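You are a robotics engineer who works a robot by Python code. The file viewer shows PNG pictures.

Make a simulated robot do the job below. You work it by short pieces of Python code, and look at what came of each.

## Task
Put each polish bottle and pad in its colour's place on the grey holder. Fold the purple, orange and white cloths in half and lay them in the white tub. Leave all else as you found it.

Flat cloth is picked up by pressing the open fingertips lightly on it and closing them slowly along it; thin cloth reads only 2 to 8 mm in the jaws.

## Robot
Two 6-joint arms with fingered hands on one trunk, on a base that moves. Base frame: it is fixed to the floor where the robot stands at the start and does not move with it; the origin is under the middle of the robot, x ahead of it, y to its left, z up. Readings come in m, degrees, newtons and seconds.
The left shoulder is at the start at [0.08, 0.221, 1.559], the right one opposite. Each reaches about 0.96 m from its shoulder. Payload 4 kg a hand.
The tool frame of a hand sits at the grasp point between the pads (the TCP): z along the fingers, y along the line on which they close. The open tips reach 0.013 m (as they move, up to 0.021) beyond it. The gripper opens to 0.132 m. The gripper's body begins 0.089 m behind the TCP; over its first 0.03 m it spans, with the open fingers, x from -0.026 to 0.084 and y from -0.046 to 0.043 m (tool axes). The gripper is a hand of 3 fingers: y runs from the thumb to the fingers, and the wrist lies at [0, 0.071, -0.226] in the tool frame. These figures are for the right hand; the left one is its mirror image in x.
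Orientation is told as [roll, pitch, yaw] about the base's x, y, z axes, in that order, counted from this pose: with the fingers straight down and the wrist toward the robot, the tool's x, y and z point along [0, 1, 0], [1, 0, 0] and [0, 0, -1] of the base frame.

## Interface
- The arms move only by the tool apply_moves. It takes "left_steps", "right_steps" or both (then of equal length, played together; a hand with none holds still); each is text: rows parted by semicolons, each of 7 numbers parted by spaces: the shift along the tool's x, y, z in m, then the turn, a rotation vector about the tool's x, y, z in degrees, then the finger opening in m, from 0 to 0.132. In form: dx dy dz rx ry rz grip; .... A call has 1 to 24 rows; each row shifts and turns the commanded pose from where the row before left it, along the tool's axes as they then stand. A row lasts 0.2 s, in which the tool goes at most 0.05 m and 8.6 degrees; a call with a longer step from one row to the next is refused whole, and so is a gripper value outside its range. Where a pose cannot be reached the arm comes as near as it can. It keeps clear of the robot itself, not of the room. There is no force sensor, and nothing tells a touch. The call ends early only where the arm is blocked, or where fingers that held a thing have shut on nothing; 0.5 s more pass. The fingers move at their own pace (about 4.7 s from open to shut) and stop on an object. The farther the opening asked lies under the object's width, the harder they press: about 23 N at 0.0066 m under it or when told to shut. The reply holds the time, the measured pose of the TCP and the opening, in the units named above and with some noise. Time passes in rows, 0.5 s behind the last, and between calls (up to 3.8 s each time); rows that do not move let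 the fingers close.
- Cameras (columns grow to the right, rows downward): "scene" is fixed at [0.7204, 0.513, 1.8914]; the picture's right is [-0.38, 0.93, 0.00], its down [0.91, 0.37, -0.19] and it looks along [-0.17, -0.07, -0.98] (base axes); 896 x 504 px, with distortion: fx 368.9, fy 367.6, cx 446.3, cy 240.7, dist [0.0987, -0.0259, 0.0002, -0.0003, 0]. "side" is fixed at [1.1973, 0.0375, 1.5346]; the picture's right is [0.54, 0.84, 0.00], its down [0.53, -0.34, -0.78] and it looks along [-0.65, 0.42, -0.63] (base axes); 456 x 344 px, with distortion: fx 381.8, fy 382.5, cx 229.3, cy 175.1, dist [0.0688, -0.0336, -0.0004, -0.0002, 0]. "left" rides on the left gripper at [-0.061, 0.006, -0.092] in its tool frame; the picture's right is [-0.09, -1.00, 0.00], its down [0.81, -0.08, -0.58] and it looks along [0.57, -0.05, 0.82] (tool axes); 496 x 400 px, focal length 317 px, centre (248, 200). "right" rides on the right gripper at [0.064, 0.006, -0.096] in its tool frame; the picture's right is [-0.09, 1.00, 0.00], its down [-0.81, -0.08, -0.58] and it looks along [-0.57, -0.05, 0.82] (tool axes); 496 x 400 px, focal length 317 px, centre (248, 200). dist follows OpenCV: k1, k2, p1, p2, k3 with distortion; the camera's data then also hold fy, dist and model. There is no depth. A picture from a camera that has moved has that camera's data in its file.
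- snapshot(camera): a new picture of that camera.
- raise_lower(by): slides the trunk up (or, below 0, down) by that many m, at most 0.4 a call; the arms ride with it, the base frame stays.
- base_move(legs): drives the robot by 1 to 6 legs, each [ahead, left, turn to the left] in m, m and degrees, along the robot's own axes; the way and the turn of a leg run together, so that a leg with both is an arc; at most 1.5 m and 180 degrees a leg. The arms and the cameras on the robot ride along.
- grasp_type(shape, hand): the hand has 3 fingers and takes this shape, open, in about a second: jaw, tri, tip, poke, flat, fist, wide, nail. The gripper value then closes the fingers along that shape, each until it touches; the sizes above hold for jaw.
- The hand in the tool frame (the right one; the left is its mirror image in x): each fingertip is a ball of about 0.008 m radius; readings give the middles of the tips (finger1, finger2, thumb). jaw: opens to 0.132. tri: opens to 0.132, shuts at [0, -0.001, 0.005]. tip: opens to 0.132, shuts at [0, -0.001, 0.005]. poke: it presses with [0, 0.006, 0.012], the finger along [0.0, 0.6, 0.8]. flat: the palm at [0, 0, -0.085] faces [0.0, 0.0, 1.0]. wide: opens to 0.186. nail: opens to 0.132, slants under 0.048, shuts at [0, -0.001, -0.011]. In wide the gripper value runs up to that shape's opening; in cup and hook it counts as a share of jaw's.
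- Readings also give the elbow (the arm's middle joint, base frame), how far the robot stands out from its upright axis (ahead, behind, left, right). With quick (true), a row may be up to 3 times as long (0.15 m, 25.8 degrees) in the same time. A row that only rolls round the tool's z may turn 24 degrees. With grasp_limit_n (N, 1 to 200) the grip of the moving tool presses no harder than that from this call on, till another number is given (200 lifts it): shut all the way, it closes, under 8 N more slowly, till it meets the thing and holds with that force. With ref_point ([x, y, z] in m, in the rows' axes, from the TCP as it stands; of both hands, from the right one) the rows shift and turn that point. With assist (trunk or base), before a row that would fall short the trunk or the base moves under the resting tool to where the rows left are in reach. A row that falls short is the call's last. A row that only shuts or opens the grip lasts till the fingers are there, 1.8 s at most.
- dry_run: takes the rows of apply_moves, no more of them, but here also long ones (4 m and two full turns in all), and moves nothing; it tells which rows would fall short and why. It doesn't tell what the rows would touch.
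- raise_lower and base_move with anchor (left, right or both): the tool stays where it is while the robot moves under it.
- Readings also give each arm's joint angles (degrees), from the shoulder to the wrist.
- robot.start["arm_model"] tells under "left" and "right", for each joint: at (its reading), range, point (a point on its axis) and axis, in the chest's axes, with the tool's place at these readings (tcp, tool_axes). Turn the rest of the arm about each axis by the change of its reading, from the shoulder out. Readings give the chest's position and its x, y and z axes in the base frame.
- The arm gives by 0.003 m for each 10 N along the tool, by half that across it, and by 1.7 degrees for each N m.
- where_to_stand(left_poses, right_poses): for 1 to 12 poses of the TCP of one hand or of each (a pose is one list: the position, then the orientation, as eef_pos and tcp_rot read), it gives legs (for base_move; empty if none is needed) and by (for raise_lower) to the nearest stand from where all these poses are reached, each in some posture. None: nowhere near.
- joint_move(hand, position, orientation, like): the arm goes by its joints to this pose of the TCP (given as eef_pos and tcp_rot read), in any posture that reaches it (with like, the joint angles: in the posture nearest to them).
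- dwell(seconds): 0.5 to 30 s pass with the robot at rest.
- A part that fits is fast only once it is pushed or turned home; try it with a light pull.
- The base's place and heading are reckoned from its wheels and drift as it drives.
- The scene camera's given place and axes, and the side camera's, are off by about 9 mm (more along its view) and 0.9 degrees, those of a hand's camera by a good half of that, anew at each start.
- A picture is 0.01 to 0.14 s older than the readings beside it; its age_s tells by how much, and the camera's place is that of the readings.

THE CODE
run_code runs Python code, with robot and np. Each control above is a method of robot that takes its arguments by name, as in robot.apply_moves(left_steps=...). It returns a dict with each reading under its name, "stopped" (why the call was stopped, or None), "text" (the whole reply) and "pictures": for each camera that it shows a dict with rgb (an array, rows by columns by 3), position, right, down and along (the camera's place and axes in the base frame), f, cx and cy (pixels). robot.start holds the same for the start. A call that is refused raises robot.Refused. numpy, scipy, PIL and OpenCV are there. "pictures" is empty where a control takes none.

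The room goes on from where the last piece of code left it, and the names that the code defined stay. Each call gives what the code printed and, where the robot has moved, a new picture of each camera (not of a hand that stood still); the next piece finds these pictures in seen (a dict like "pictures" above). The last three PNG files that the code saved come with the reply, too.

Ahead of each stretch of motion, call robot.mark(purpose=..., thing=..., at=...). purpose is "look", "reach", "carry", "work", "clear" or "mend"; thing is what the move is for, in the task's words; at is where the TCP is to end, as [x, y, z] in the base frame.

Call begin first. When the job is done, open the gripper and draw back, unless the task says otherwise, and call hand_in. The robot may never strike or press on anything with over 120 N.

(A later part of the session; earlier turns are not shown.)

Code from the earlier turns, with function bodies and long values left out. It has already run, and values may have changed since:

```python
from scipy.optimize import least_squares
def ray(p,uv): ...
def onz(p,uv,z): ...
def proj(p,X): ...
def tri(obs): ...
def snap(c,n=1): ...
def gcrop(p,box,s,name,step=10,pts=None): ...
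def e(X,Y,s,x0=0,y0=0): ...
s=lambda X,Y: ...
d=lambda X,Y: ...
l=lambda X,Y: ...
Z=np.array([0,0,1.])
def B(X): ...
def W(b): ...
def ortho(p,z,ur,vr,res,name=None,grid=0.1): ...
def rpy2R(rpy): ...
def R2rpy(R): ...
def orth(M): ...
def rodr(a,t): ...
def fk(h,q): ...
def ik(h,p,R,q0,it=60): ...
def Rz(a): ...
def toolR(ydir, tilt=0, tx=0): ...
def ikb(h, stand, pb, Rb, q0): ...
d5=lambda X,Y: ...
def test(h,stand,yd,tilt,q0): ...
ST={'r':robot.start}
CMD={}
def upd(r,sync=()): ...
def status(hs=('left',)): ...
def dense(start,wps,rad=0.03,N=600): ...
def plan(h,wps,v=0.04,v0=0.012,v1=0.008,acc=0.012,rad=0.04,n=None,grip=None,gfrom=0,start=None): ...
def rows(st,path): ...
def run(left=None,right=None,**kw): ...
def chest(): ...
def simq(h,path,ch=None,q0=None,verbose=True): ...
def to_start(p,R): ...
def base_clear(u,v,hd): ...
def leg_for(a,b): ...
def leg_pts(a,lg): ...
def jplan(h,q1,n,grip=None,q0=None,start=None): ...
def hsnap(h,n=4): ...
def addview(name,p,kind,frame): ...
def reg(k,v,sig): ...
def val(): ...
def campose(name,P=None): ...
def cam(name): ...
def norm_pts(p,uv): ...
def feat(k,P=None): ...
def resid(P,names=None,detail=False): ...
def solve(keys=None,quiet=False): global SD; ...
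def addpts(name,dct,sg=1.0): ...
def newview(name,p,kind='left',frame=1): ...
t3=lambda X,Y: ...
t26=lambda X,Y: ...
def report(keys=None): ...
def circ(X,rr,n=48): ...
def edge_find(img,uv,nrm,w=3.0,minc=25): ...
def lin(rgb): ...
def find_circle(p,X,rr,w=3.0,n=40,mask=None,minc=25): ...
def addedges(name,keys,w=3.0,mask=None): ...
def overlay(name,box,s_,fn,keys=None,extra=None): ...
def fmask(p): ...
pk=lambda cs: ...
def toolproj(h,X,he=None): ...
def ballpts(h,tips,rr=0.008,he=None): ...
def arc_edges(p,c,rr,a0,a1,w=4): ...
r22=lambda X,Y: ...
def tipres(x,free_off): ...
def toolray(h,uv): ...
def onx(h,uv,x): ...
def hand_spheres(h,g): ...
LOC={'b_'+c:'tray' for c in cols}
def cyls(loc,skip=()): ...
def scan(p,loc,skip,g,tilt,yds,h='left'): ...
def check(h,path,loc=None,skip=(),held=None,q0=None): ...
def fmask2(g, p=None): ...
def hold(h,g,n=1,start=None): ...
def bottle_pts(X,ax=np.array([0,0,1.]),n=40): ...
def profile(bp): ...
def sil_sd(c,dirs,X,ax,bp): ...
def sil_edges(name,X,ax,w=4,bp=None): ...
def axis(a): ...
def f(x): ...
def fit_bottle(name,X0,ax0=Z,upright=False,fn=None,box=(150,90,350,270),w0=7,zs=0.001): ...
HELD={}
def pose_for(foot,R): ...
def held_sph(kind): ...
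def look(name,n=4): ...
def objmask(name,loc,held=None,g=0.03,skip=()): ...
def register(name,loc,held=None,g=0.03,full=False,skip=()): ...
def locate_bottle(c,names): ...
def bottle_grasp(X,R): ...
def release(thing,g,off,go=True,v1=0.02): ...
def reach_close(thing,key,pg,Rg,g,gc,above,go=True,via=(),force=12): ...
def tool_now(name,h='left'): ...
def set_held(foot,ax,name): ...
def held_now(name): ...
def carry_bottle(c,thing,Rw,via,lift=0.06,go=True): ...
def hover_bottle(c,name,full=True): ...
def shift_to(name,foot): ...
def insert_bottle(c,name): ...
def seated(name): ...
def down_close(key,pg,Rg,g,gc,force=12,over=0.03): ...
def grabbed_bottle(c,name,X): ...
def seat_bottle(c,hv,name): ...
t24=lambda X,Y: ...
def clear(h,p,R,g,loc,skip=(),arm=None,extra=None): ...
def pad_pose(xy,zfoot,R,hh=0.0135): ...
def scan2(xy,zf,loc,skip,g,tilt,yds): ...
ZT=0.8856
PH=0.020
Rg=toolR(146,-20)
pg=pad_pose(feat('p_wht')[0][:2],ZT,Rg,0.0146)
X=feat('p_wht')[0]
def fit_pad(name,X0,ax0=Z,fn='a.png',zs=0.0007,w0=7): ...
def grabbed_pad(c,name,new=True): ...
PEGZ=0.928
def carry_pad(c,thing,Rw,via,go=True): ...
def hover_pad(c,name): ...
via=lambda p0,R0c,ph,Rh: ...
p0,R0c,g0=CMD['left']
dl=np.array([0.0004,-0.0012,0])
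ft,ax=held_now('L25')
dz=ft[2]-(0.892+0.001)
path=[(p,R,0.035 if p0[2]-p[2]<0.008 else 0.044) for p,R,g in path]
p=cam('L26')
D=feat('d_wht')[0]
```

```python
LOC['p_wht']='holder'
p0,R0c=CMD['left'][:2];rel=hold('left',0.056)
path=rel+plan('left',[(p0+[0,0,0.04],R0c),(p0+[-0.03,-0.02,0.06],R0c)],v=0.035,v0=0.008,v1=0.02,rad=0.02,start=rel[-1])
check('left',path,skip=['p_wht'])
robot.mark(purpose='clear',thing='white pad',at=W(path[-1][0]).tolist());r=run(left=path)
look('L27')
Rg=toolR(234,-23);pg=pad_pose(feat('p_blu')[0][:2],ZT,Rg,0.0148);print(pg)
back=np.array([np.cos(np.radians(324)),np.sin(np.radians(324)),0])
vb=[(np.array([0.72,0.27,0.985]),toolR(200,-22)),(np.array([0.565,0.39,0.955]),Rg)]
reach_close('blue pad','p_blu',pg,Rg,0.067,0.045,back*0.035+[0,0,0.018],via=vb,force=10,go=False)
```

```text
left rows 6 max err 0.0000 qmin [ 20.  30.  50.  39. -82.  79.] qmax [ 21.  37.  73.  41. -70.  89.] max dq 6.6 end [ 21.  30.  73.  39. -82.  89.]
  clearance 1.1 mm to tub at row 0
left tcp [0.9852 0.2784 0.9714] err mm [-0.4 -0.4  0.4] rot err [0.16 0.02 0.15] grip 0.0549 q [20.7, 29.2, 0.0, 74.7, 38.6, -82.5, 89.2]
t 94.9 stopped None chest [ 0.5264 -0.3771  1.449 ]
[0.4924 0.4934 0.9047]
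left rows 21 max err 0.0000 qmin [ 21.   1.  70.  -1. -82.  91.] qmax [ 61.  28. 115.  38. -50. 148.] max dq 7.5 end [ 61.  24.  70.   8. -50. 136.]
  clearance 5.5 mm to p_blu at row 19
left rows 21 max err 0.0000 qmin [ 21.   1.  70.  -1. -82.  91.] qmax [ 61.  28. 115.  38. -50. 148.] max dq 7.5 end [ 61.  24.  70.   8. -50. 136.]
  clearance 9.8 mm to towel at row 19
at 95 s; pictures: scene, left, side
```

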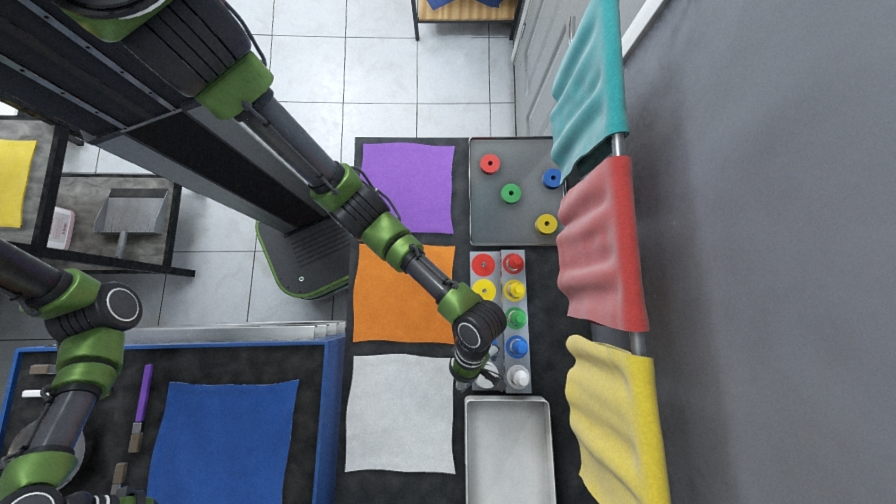

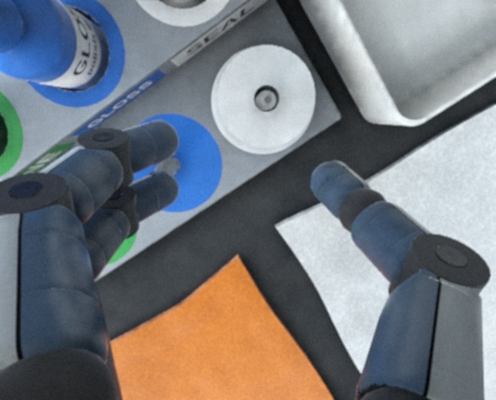

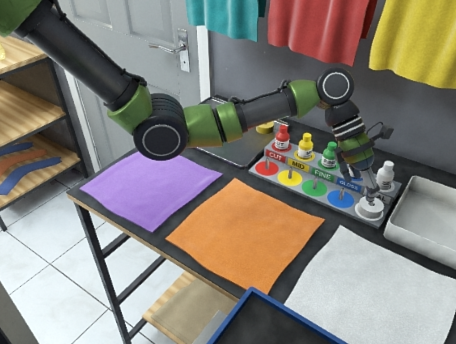

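```python
gcrop(cam('L20'),(200,0,496,280),4,'a.png',step=20)
gcrop(cam('L12'),(360,0,496,240),4.5,'b.png',step=20)
for z in(0.886,0.892,0.897):
    print(z,[B(onz(cam('L20'),uv,z))[:2] for uv in[(300,48),(400,150),(460,212)]],[B(onz(cam('L12'),uv,z))[:2] for uv in[(420,30),(460,120),(490,185)]],B(onz(cam('D0'),d(760,334),z))[:2])
```

```text
0.886 [array([0.3938, 0.532 ]), array([0.4751, 0.5325]), array([0.5313, 0.5325])] [array([0.3955, 0.5329]), array([0.467 , 0.5333]), array([0.5265, 0.5343])] [0.5349 0.5379]
0.892 [array([0.3938, 0.5303]), array([0.4725, 0.5308]), array([0.5268, 0.5308])] [array([0.395 , 0.5294]), array([0.4646, 0.5298]), array([0.5226, 0.5309])] [0.5404 0.5292]
0.897 [array([0.3939, 0.5289]), array([0.4703, 0.5293]), array([0.5231, 0.5293])] [array([0.3945, 0.5265]), array([0.4627, 0.5269]), array([0.5194, 0.5279])] [0.545 0.522]
at 95 s; pictures: a.png, b.png
```

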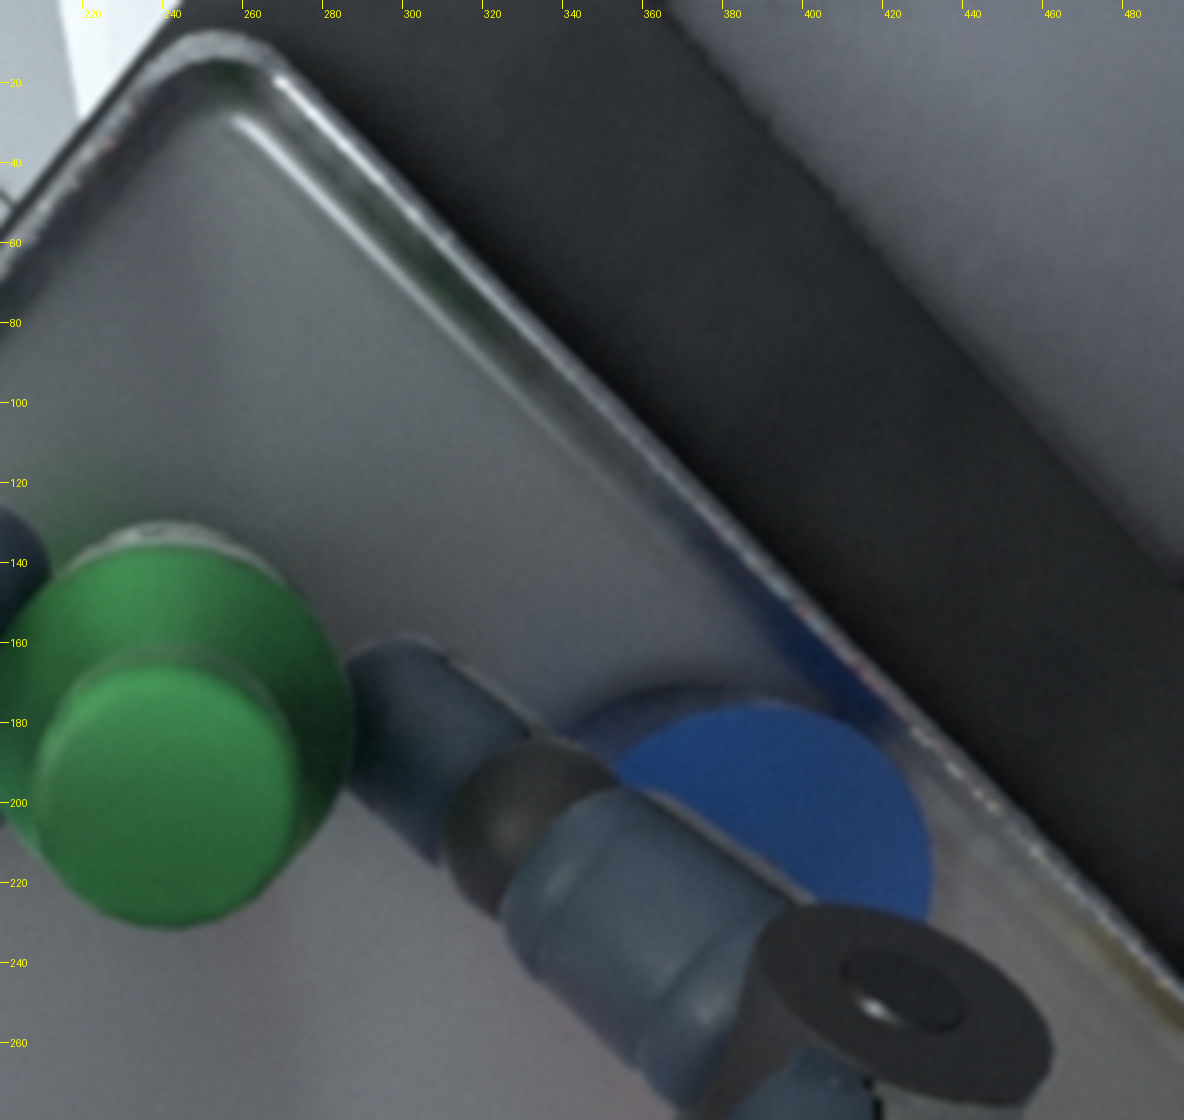

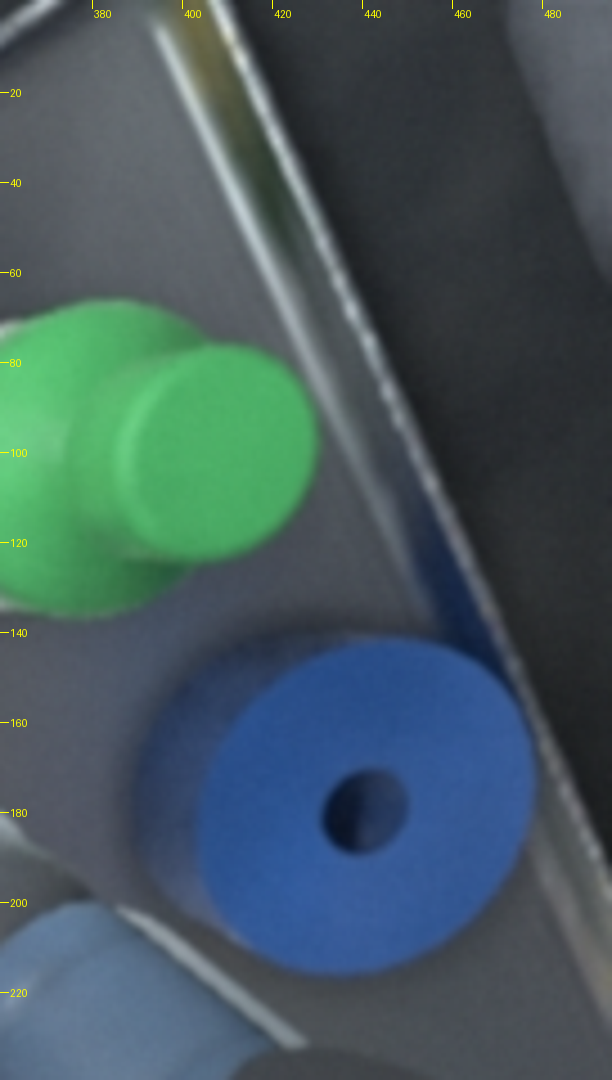

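```python
Rg=toolR(217,-24.5);pg=pad_pose(feat('p_blu')[0][:2],ZT,Rg,0.0153);print(pg)
back=np.array([np.cos(np.radians(307)),np.sin(np.radians(307)),0])
vb=[(np.array([0.72,0.27,0.985]),toolR(195,-23)),(np.array([0.56,0.39,0.952]),Rg)]
tipsw=hand_spheres('left',0.067)[[0,12,24],:3]@Rg.T+pg;print(tipsw)
reach_close('blue pad','p_blu',pg,Rg,0.067,0.045,back*0.03+[0,0,0.016],via=vb,force=10)
print(ST['r']['left_fingertips'])
grabbed_pad('blu','L28')
```

```text
[0.4923 0.4928 0.9052]
[[0.4513 0.4782 0.9056]
 [0.4645 0.4608 0.8957]
 [0.5242 0.5195 0.9006]]
left rows 20 max err 0.0000 qmin [ 21.   0.  73.  14. -82.  91.] qmax [ 64.  28. 115.  38. -55. 127.] max dq 7.2 end [ 64.  22.  73.  24. -55. 111.]
  clearance 5.6 mm to p_blu at row 18
left rows 20 max err 0.0000 qmin [ 21.   0.  73.  14. -82.  91.] qmax [ 64.  28. 115.  38. -55. 127.] max dq 7.2 end [ 64.  22.  73.  24. -55. 111.]
  clearance 12.3 mm to towel at row 19
left tcp [0.492  0.4929 0.9048] err mm [-0.3  0.  -0.4] rot err [-0.2   0.1   0.05] grip 0.0437 q [64.8, 22.1, 0.0, 73.6, 23.6, -55.8, 110.9]
t 101.2 stopped None chest [ 0.525  -0.3766  1.449 ]
[[-0.0125, 0.03, 0.0052], [0.0122, 0.0312, 0.0043], [0.0004, -0.0296, 0.0049]]
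pad top [0.4904 0.4934 0.9056] squeeze [0.903 0.927] r 0.0269 med px 0.19
moved mm [-0.1 -0.5 -0.1] held foot [0.007  0.0007 0.018 ]
at 101 s; pictures: scene, left, side, a.png
```

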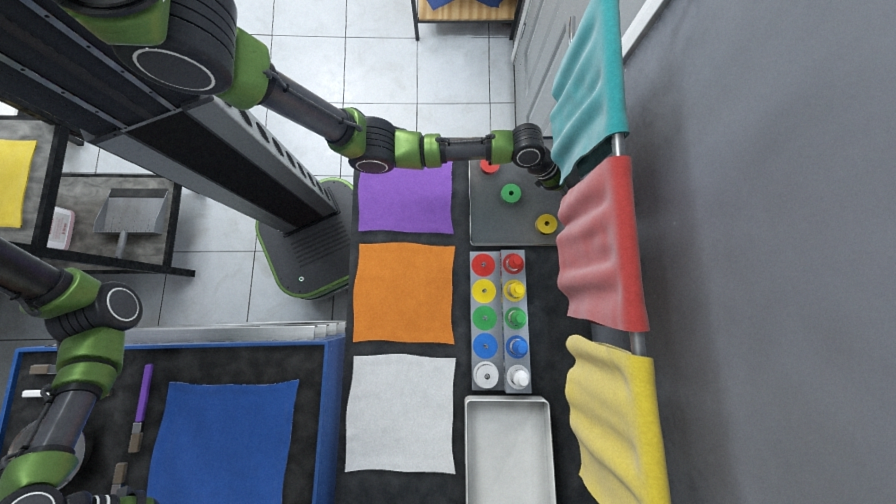

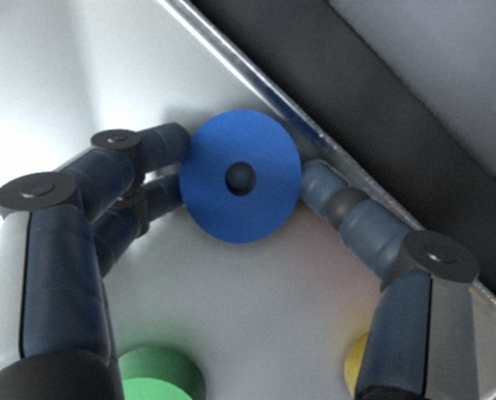

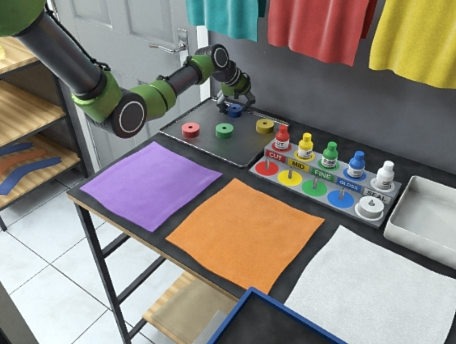

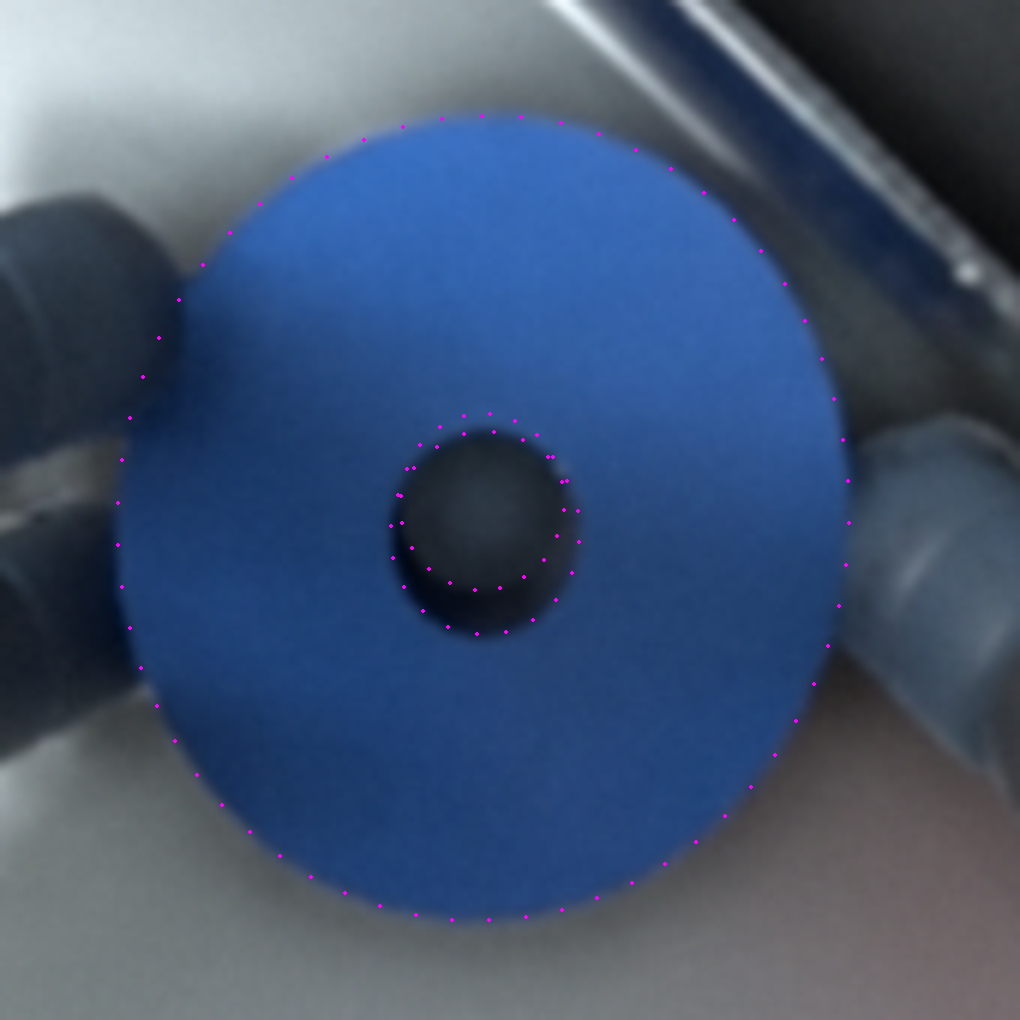

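```python
def carry_pad(c,thing,Rw,via,go=True,off=(0.001,-0.0011)):
    D=feat('d_'+c)[0];ph,Rh=pose_for(np.r_[D[:2]+off,PEGZ+0.005],Rw);p0,R0c=CMD['left'][:2]
    path=plan('left',via(p0,R0c,ph,Rh)+[(ph,Rh)],v=0.04,v0=0.008,v1=0.004,rad=0.04)
    cl,er=check('left',path,held=held_sph('p'))
    if go:
        assert cl>0.001 and er<1e-3
        robot.mark(purpose='carry',thing=thing,at=W(ph-[0,0,0.04]).tolist());return run(left=path)
via=lambda p0,R0c,ph,Rh:[(p0+[0,0,0.016]+back*0.006,R0c),(p0+back*0.06+[0,0,0.036],R0c),(np.array([0.66,0.29,0.965]),toolR(180,-24.5)),(ph+[-0.06,-0.012,0.014],Rh),(ph+[0,0,0.012],Rh)]
carry_pad('blu','blue pad',toolR(146,-24.5),via)
hover_pad('blu','L29')
p_,R_=pose_for(np.r_[feat('d_blu')[0][:2],0.893],CMD['left'][1]);check('left',[(p_,R_,0.056)])
```

```text
left rows 19 max err 0.0000 qmin [ 24.  -1.  75.  19. -84.  87.] qmax [ 64.  24. 113.  39. -57. 118.] max dq 6.8 end [ 24.  24.  78.  38. -77.  87.]
  clearance 8.3 mm to towel at row 0
left tcp [0.9453 0.2968 0.9517] err mm [-0.1 -0.4 -0.5] rot err [0.12 0.   0.05] grip 0.044 q [24.2, 23.0, 0.0, 80.1, 38.1, -77.6, 87.0]
t 105.7 stopped None chest [ 0.5262 -0.3771  1.449 ]
L29 n 48 med |px| 0.17 view shift mm [-0.69  0.96 -0.09] deg [ 0.03 -0.01  0.04]
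pad top [0.9445 0.2995 0.9525] squeeze [0.905 0.951] r 0.0269 med px 0.29
foot [0.9445 0.2995 0.9325] peg [0.9443 0.2997 0.892 ] off mm [-0.2  0.2] slip mm [ 0.1 -0.1  0. ]
left rows 1 max err 0.0000 qmin [ 24.  24.  72.  39. -72.  82.] qmax [ 24.  24.  72.  39. -72.  82.] max dq 0 end [ 24.  24.  72.  39. -72.  82.]
  clearance 4.0 mm to peg_grn at row 0
at 106 s; pictures: scene, left, side, a.png
```

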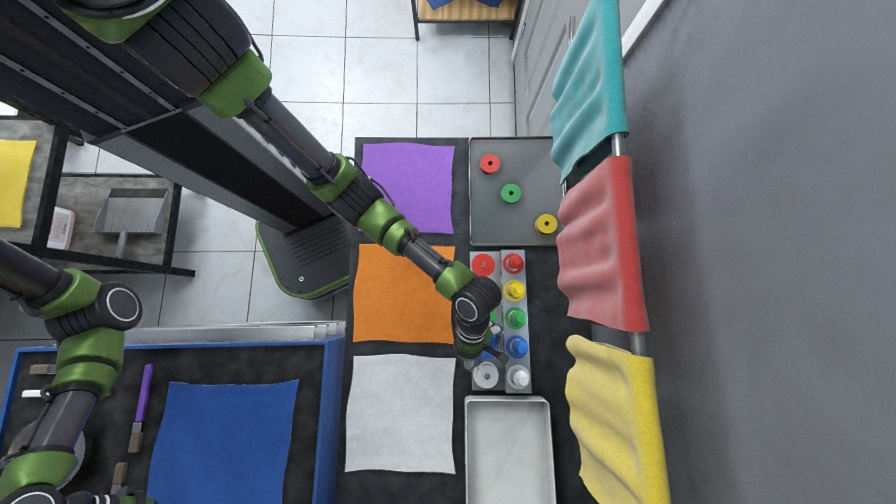

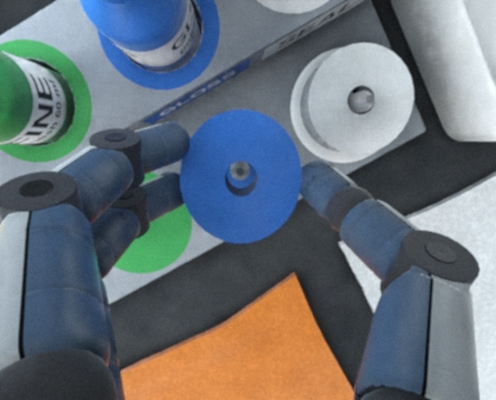

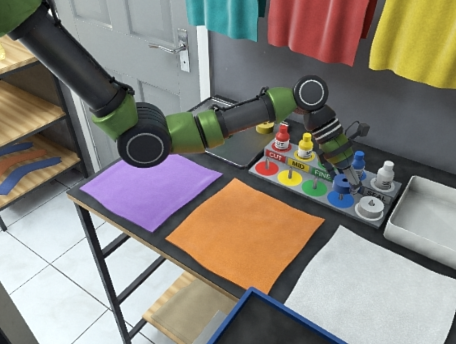

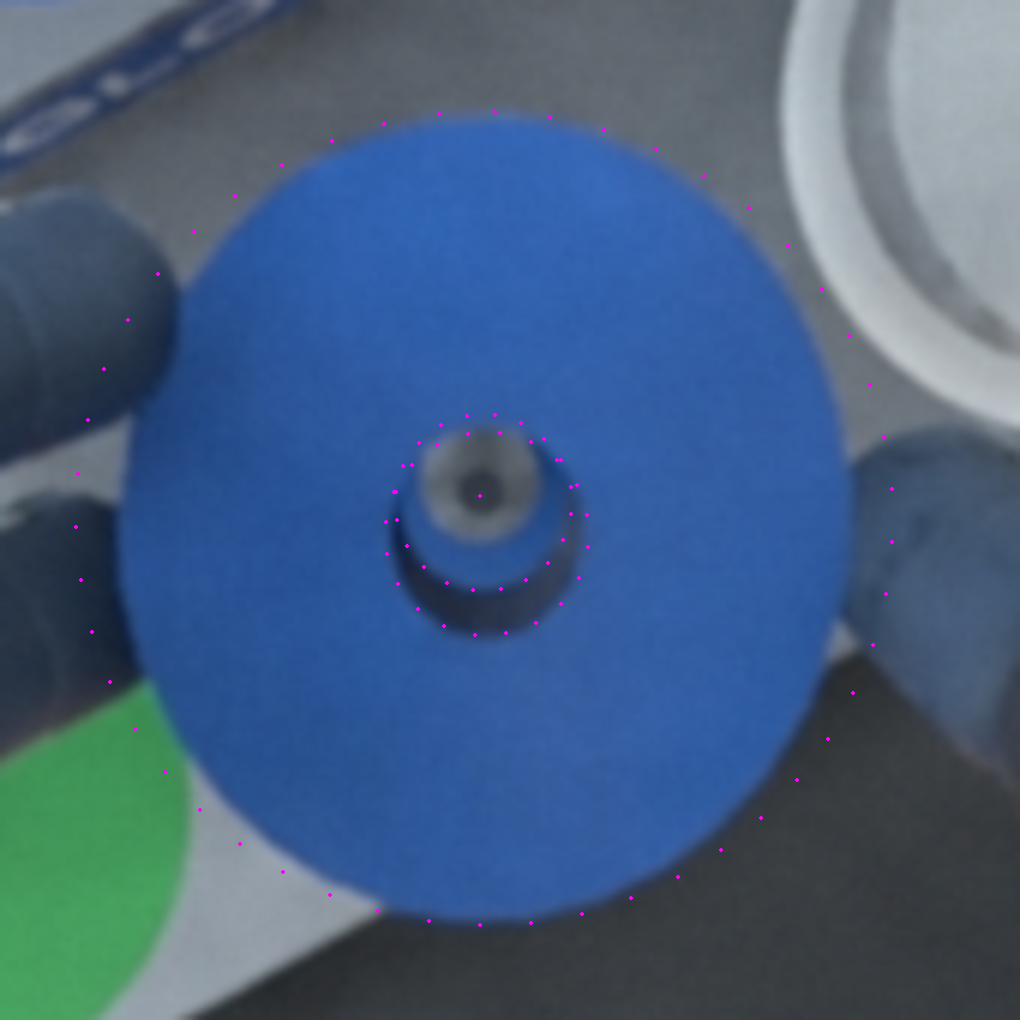

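```python
def seat_pad(c,hv,name):
    D=feat('d_'+c)[0]
    path=plan('left',[shift_to(hv,np.r_[D[:2],PEGZ+0.001]),shift_to(hv,np.r_[D[:2],D[2]+0.001])],v=0.011,v0=0.005,v1=0.003,acc=0.004,rad=0.002)
    cl,er=check('left',path,skip=['peg_'+c]);assert er<1e-3 and cl>0.001
    run(left=path);look(name,2);ft,ax=held_now(name);X=fit_pad(name,ft+ax*PH,ax,w0=5,zs=0.003,fn='b.png')
    print('top vs expected mm',((X-ft-ax*PH)*1000).round(1));assert np.linalg.norm(X-ft-ax*PH)<0.003 and not ST['r']['stopped']
def release_pad(c,thing,off=(-0.03,-0.02,0.06)):
    LOC['p_'+c]='holder';p0,R0c=CMD['left'][:2];rel=hold('left',0.056)
    path=rel+plan('left',[(p0+[0,0,0.04],R0c),(p0+off,R0c)],v=0.035,v0=0.008,v1=0.02,rad=0.02,start=rel[-1])
    check('left',path,skip=['p_'+c]);robot.mark(purpose='clear',thing=thing,at=W(path[-1][0]).tolist());return run(left=path)
seat_pad('blu','L29','L30');release_pad('blu','blue pad')
Rg=toolR(165,-20);pg=pad_pose(feat('p_grn')[0][:2],ZT,Rg,0.0148)
reach_close('green pad','p_grn',pg,Rg,0.067,0.045,np.array([0.004,-0.008,0.05]),via=[(np.array([0.70,0.27,0.975]),toolR(156,-22))],force=10)
grabbed_pad('grn','L31')
```

```text
left rows 6 max err 0.0000 qmin [ 24.  24.  72.  38. -77.  82.] qmax [ 24.  24.  78.  39. -72.  86.] max dq 1.6 end [ 24.  24.  72.  39. -72.  82.]
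  clearance 5.8 mm to peg_grn at row 5
left tcp [0.9446 0.2973 0.9127] err mm [-0.5 -0.2 -0. ] rot err [0.33 0.05 0.05] grip 0.044 q [24.2, 22.6, 0.0, 74.2, 39.2, -72.7, 82.8]
t 107.2 stopped None chest [ 0.5262 -0.3771  1.449 ]
pad top [0.9448 0.2993 0.9176] squeeze [0.912 0.902] r 0.0260 med px 0.15
top vs expected mm [0.3 0.4 4.1]
Traceback (most recent call last):
  File "code48", line 12, in <module>
    seat_pad('blu','L29','L30');release_pad('blu','blue pad')
    ~~~~~~~~^^^^^^^^^^^^^^^^^^^
  File "code48", line 7, in seat_pad
    print('top vs expected mm',((X-ft-ax*PH)*1000).round(1));assert np.linalg.norm(X-ft-ax*PH)<0.003 and not ST['r']['stopped']
                                                                    ^^^^^^^^^^^^^^^^^^^^^^^^^^^^^^^^^^^^^^^^^^^^^^^^^^^^^^^^^^^
AssertionError
at 107 s; pictures: scene, left, side, b.png
```

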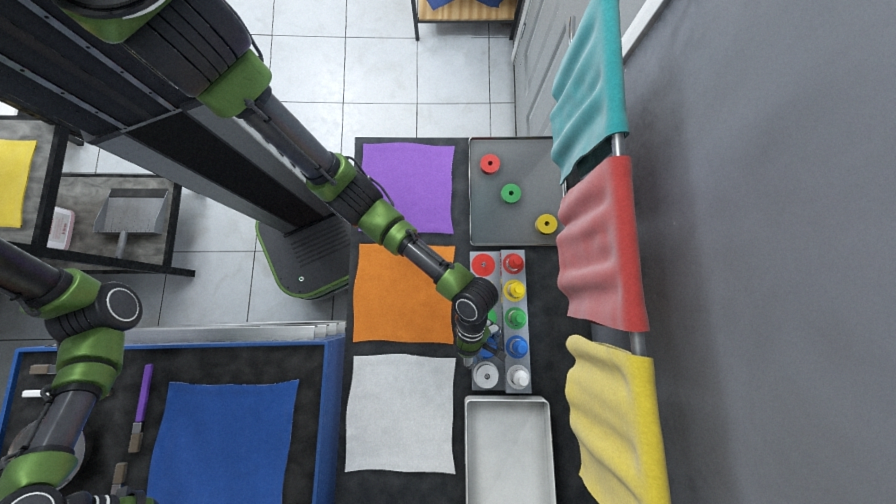

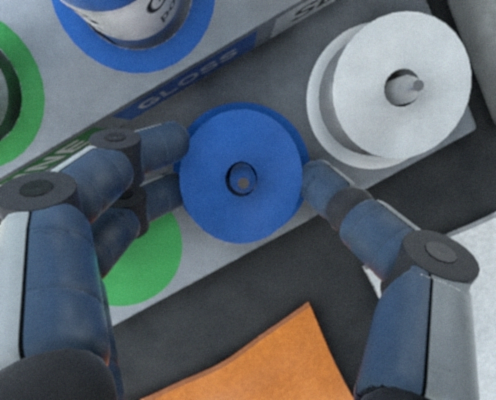

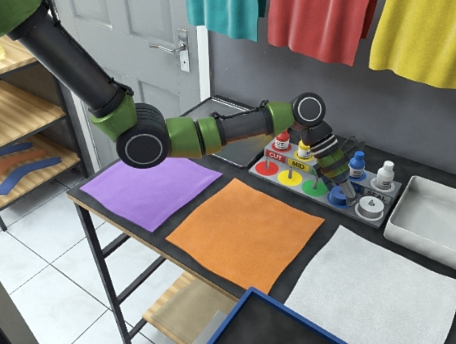

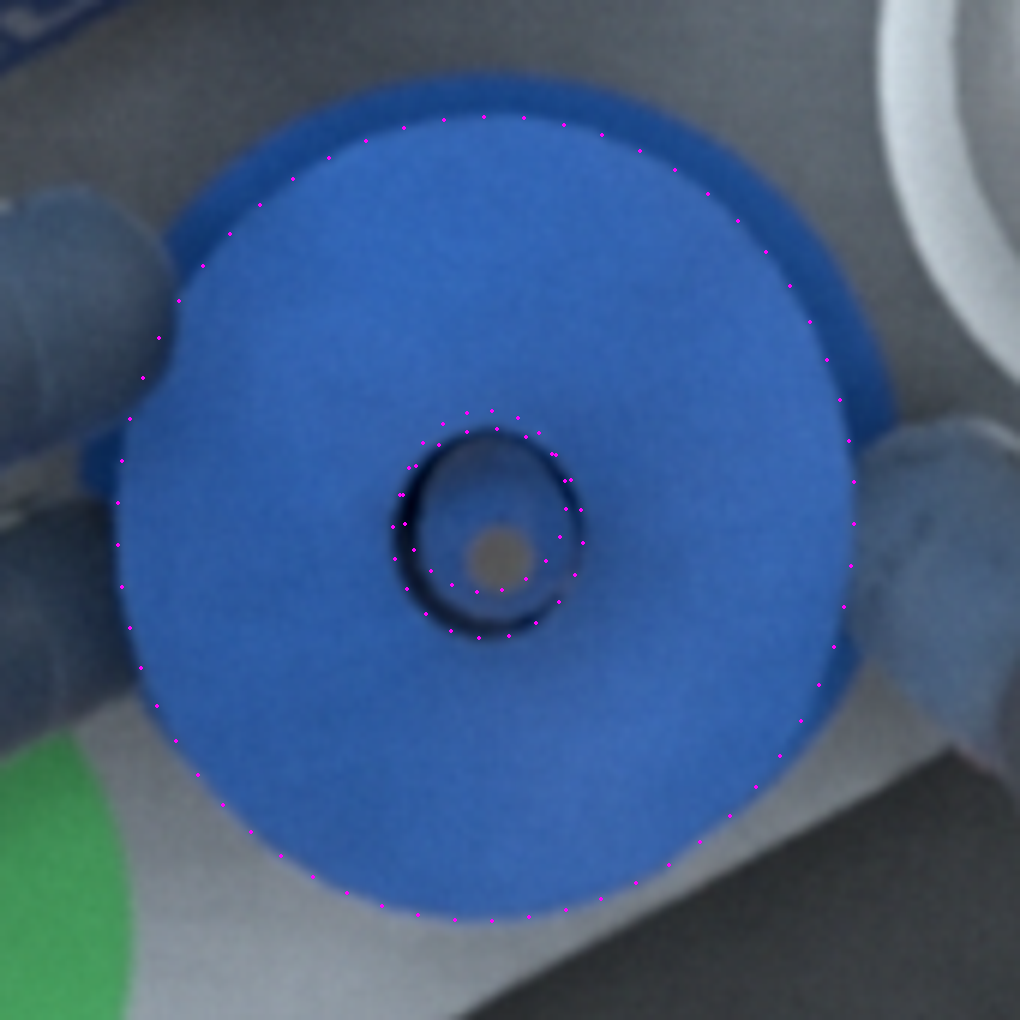

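```python
def seat_pad(c,hv,name):
    D=feat('d_'+c)[0]
    path=plan('left',[shift_to(hv,np.r_[D[:2],PEGZ+0.001]),shift_to(hv,np.r_[D[:2],D[2]+0.001])],v=0.011,v0=0.005,v1=0.003,acc=0.004,rad=0.002)
    cl,er=check('left',path,skip=['peg_'+c]);assert er<1e-3 and cl>0.001
    run(left=path);look(name,2);ft,ax=held_now(name);X=fit_pad(name,ft+ax*PH,ax,w0=5,zs=0.0005,fn='b.png')
    print('top vs expected mm',((X-ft-ax*PH)*1000).round(1));assert np.linalg.norm(X-ft-ax*PH)<0.002 and not ST['r']['stopped']
release_pad('blu','blue pad')
Rg=toolR(165,-20);pg=pad_pose(feat('p_grn')[0][:2],ZT,Rg,0.0148)
reach_close('green pad','p_grn',pg,Rg,0.067,0.045,np.array([0.004,-0.008,0.05]),via=[(np.array([0.70,0.27,0.975]),toolR(156,-22))],force=10)
grabbed_pad('grn','L31')
```

```text
left rows 6 max err 0.0000 qmin [ 24.  19.  72.  38. -83.  82.] qmax [ 25.  24.  89.  39. -72.  89.] max dq 5.0 end [ 25.  19.  89.  38. -83.  89.]
  clearance 4.6 mm to peg_grn at row 0
left tcp [0.9149 0.2777 0.972 ] err mm [-0.2  0.2 -0.7] rot err [ 0.28 -0.03  0.05] grip 0.0558 q [25.5, 18.2, 0.0, 90.7, 38.0, -82.8, 89.5]
t 109.5 stopped None chest [ 0.5259 -0.3773  1.449 ]
left rows 15 max err 0.0000 qmin [  27.    4.   87.   38. -102.   68.] qmax [ 70.  17. 111.  45. -84.  90.] max dq 5.0 end [ 70.  14.  87.  44. -97.  68.]
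  clearance 6.0 mm to p_grn at row 13
left rows 15 max err 0.0000 qmin [  27.    4.   87.   38. -102.   68.] qmax [ 70.  17. 111.  45. -84.  90.] max dq 5.0 end [ 70.  14.  87.  44. -97.  68.]
  clearance 26.1 mm to p_red at row 14
left tcp [0.5346 0.3751 0.9046] err mm [-0.3  0.3 -0.2] rot err [0.   0.   0.05] grip 0.0443 q [70.5, 13.2, 0.0, 87.3, 44.4, -97.0, 68.3]
t 114.7 stopped None chest [ 0.5248 -0.377   1.449 ]
pad top [0.5349 0.3753 0.9056] squeeze [0.91  0.933] r 0.0270 med px 0.23
moved mm [ 0.3 -1.2 -0.1] held foot [ 0.0064 -0.0005  0.018 ]
at 115 s; pictures: scene, left, side, a.png
```

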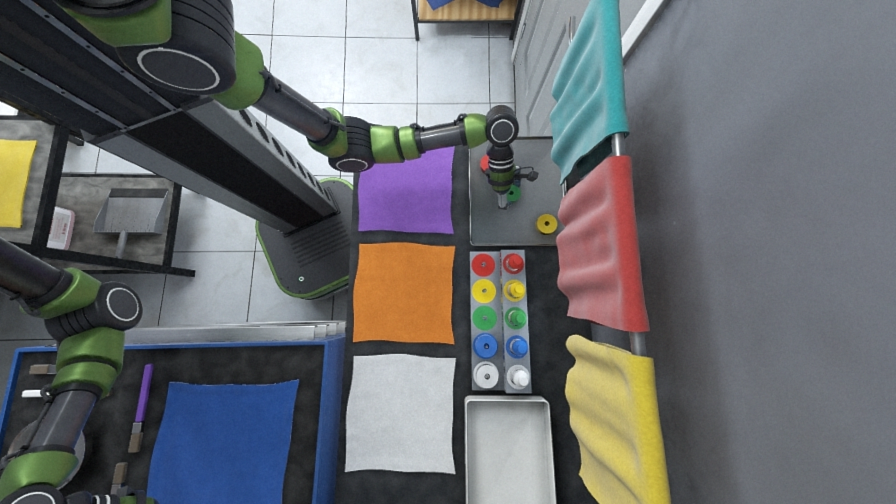

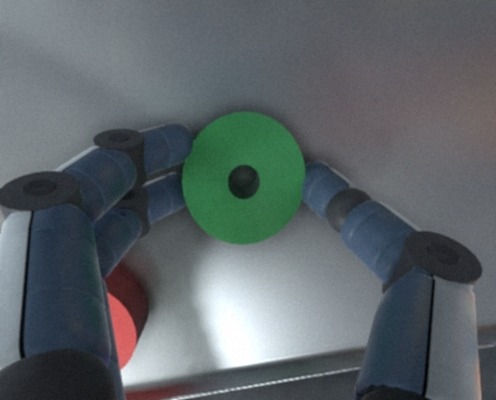

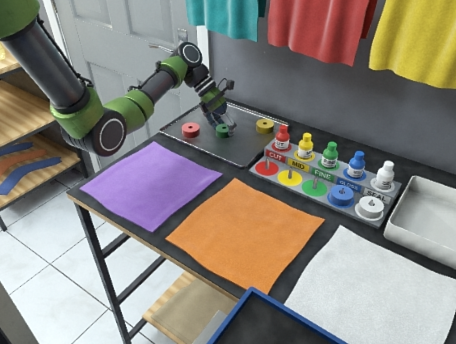

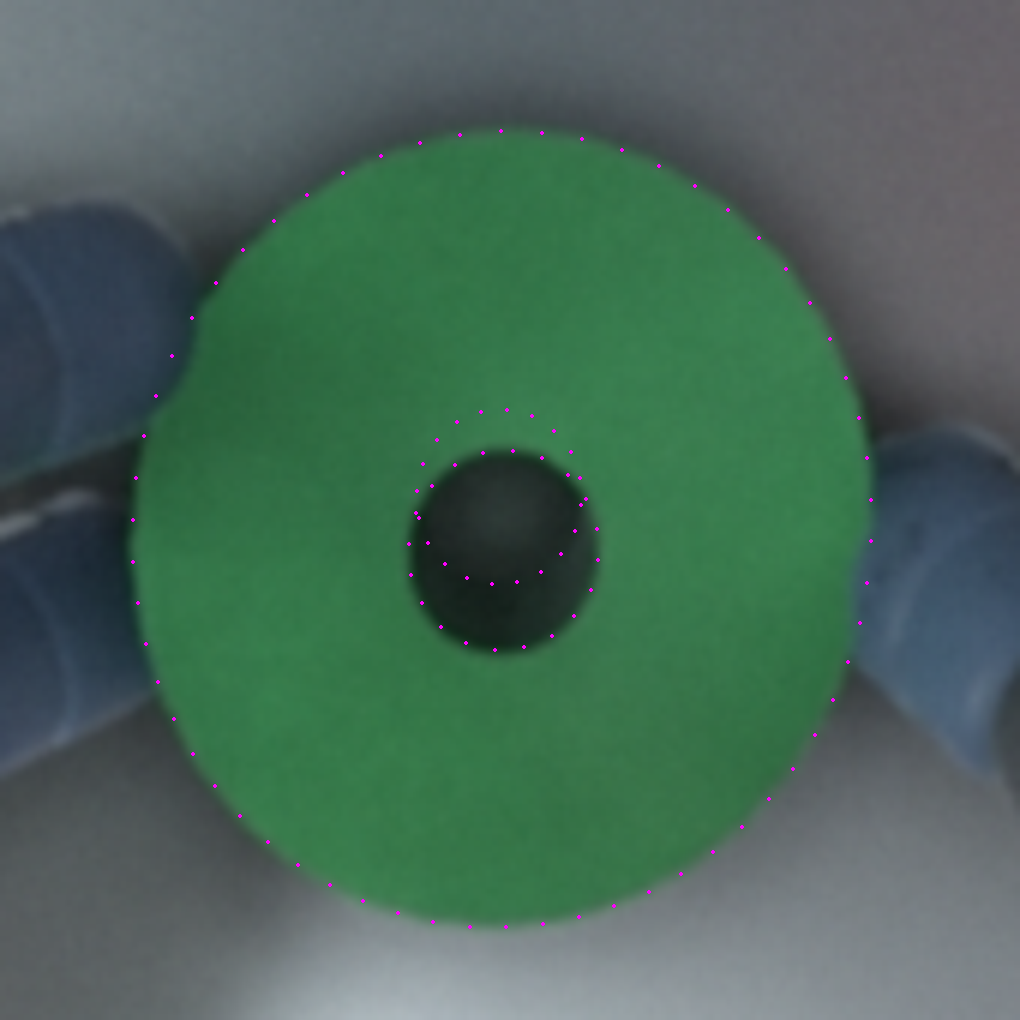

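```python
via=lambda p0,R0c,ph,Rh:[(p0+[0.003,-0.003,0.04],R0c),(np.array([0.68,0.29,0.965]),Rh),(ph+[-0.06,-0.01,0.014],Rh),(ph+[0,0,0.012],Rh)]
carry_pad('grn','green pad',toolR(147,-20),via)
hover_pad('grn','L32')
```

```text
left rows 14 max err 0.0000 qmin [  30.    8.   86.   40. -105.   70.] qmax [ 70.  20. 104.  46. -86.  89.] max dq 5.1 end [ 30.  20.  86.  40. -86.  88.]
  clearance 13.9 mm to peg_grn at row 13
left tcp [0.8748 0.2983 0.9514] err mm [-0.1 -0.  -0.7] rot err [-0.12 -0.11 -0.15] grip 0.0431 q [30.7, 19.2, 0.0, 86.8, 40.1, -86.8, 87.5]
t 118.1 stopped None chest [ 0.526 -0.377  1.449]
L32 n 52 med |px| 0.17 view shift mm [-0.61  0.99  0.04] deg [ 0.04 -0.01  0.03]
pad top [0.8748 0.2997 0.9524] squeeze [0.907 0.935] r 0.0269 med px 0.20
foot [0.8749 0.2997 0.9324] peg [0.8744 0.2993 0.892 ] off mm [-0.5 -0.4] slip mm [0.3 0.1 0. ]
at 118 s; pictures: scene, left, side, a.png
```

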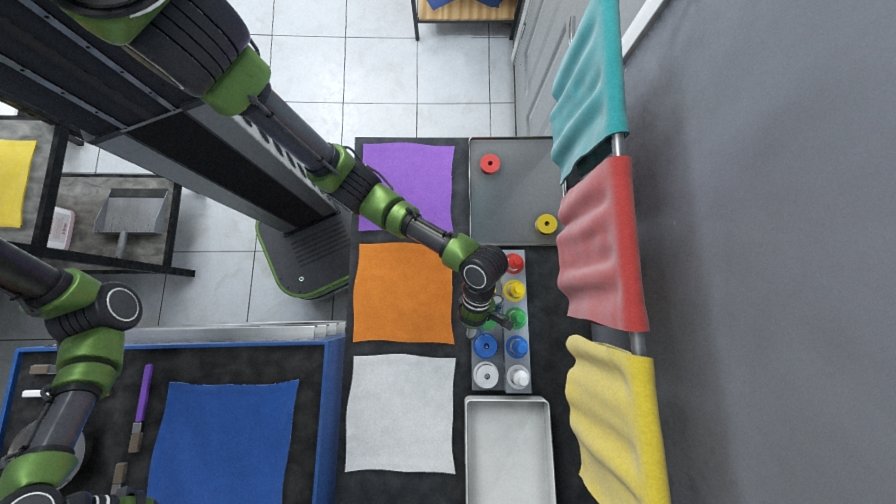

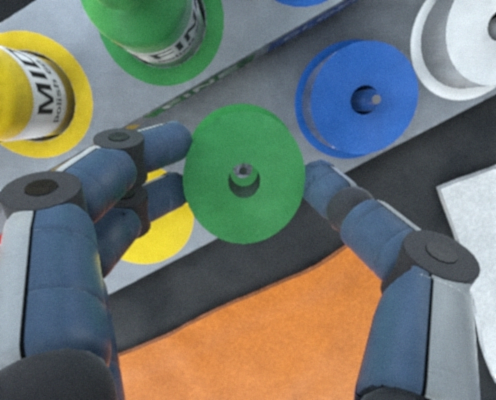

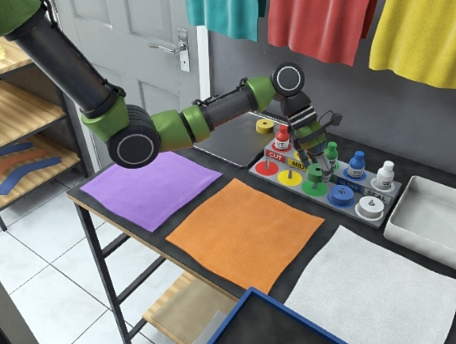

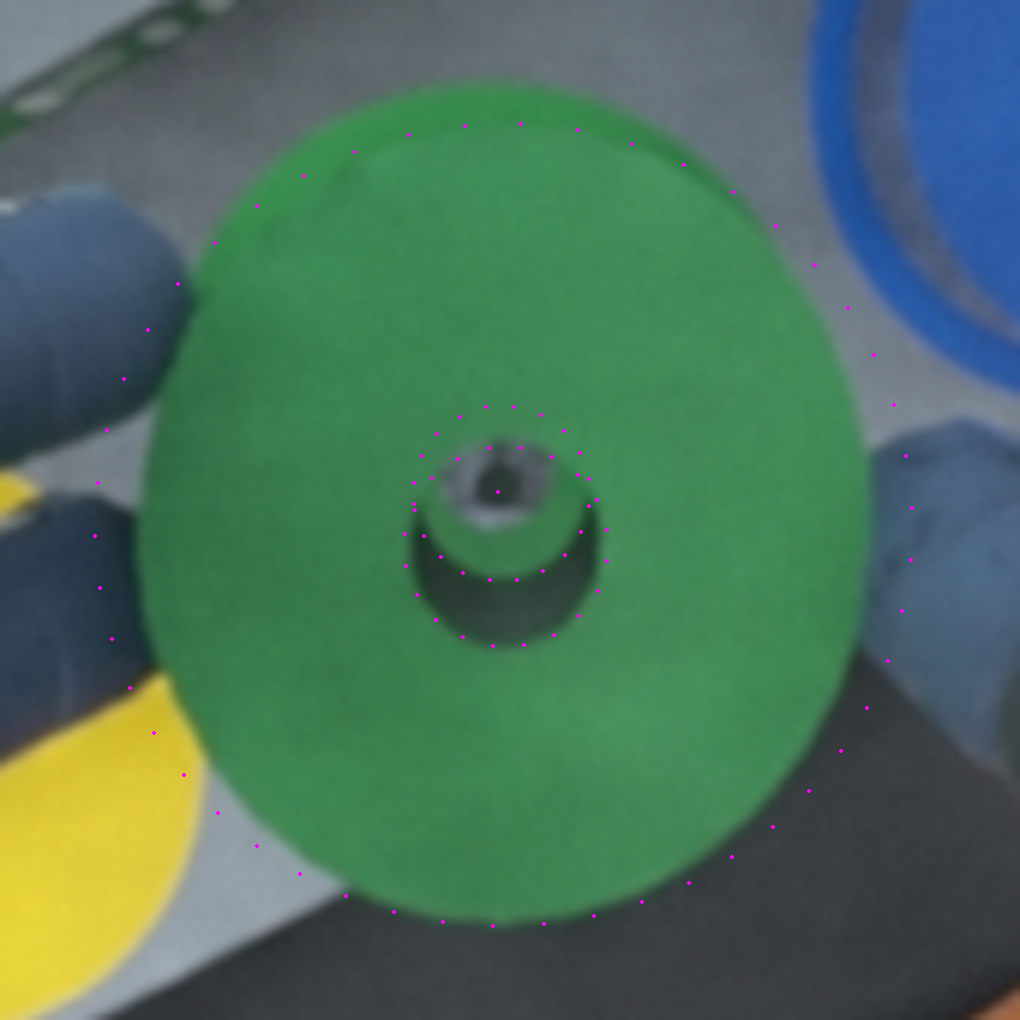

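```python
seat_pad('grn','L32','L33');release_pad('grn','green pad')
Rg=toolR(203,-22);pg=pad_pose(feat('p_yel')[0][:2],ZT,Rg,0.0149)
back=np.array([np.cos(np.radians(293)),np.sin(np.radians(293)),0])
reach_close('yellow pad','p_yel',pg,Rg,0.067,0.045,back*0.022+[0,0,0.024],via=[(np.array([0.66,0.27,0.975]),toolR(178,-21)),(np.array([0.635,0.39,0.955]),Rg)],force=10)
grabbed_pad('yel','L34')
via=lambda p0,R0c,ph,Rh:[(p0+[0,0,0.018]+back*0.004,R0c),(np.array([0.63,0.39,0.95]),toolR(195,-22)),(np.array([0.655,0.285,0.965]),toolR(160,-22)),(ph+[-0.05,-0.01,0.014],Rh),(ph+[0,0,0.012],Rh)]
carry_pad('yel','yellow pad',toolR(147,-22),via,go=False)
```

```text
left rows 6 max err 0.0000 qmin [ 30.  19.  80.  40. -86.  83.] qmax [ 30.  20.  85.  40. -82.  87.] max dq 1.5 end [ 30.  19.  80.  40. -82.  83.]
  clearance 7.5 mm to peg_yel at row 5
left tcp [0.874  0.2978 0.9129] err mm [-0.5 -0.1  0.2] rot err [-0.16 -0.29 -0.15] grip 0.0431 q [30.8, 18.3, 0.0, 81.6, 40.6, -82.2, 83.5]
t 119.6 stopped None chest [ 0.526 -0.377  1.449]
pad top [0.8748 0.2984 0.9138] squeeze [0.912 0.949] r 0.0269 med px 0.20
top vs expected mm [0.1 0.2 0. ]
left rows 6 max err 0.0000 qmin [ 30.  15.  80.  40. -92.  83.] qmax [ 32.  19.  96.  40. -82.  90.] max dq 4.5 end [ 32.  15.  96.  40. -92.  90.]
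  clearance 6.0 mm to peg_yel at row 0
left tcp [0.8442 0.2778 0.9724] err mm [-0.2 -0.2 -0.3] rot err [ 0.03  0.19 -0.15] grip 0.0552 q [32.3, 14.8, 0.0, 96.7, 40.2, -92.1, 89.8]
t 122.0 stopped None chest [ 0.5258 -0.3773  1.449 ]
left rows 14 max err 0.0000 qmin [ 33.  -0.  74.  22. -91.  91.] qmax [ 53.  22. 115.  40. -59. 117.] max dq 7.6 end [ 53.  22.  74.  26. -59. 109.]
  clearance 6.0 mm to p_yel at row 12
left rows 14 max err 0.0000 qmin [ 33.  -0.  74.  22. -91.  91.] qmax [ 53.  22. 115.  40. -59. 117.] max dq 7.6 end [ 53.  22.  74.  26. -59. 109.]
  clearance 19.5 mm to b_red at row 8
left tcp [0.6228 0.4701 0.9038] err mm [-0.3  0.4 -1.1] rot err [-0.15 -0.17 -0.15] grip 0.0443 q [53.9, 21.5, 0.0, 74.9, 26.6, -59.5, 109.0]
t 126.7 stopped None chest [ 0.5253 -0.3766  1.449 ]
pad top [0.6222 0.4705 0.9056] squeeze [0.898 0.915] r 0.0271 med px 0.21
moved mm [ 0.4 -0.5 -0.1] held foot [0.0065 0.0002 0.0171]
left rows 16 max err 0.0000 qmin [ 38.   3.  76.  25. -97.  81.] qmax [ 54.  22. 110.  44. -60. 111.] max dq 7.7 end [ 38.  13.  94.  42. -91.  83.]
  clearance 13.9 mm to peg_yel at row 15
at 127 s; pictures: scene, left, side, b.png, a.png
```

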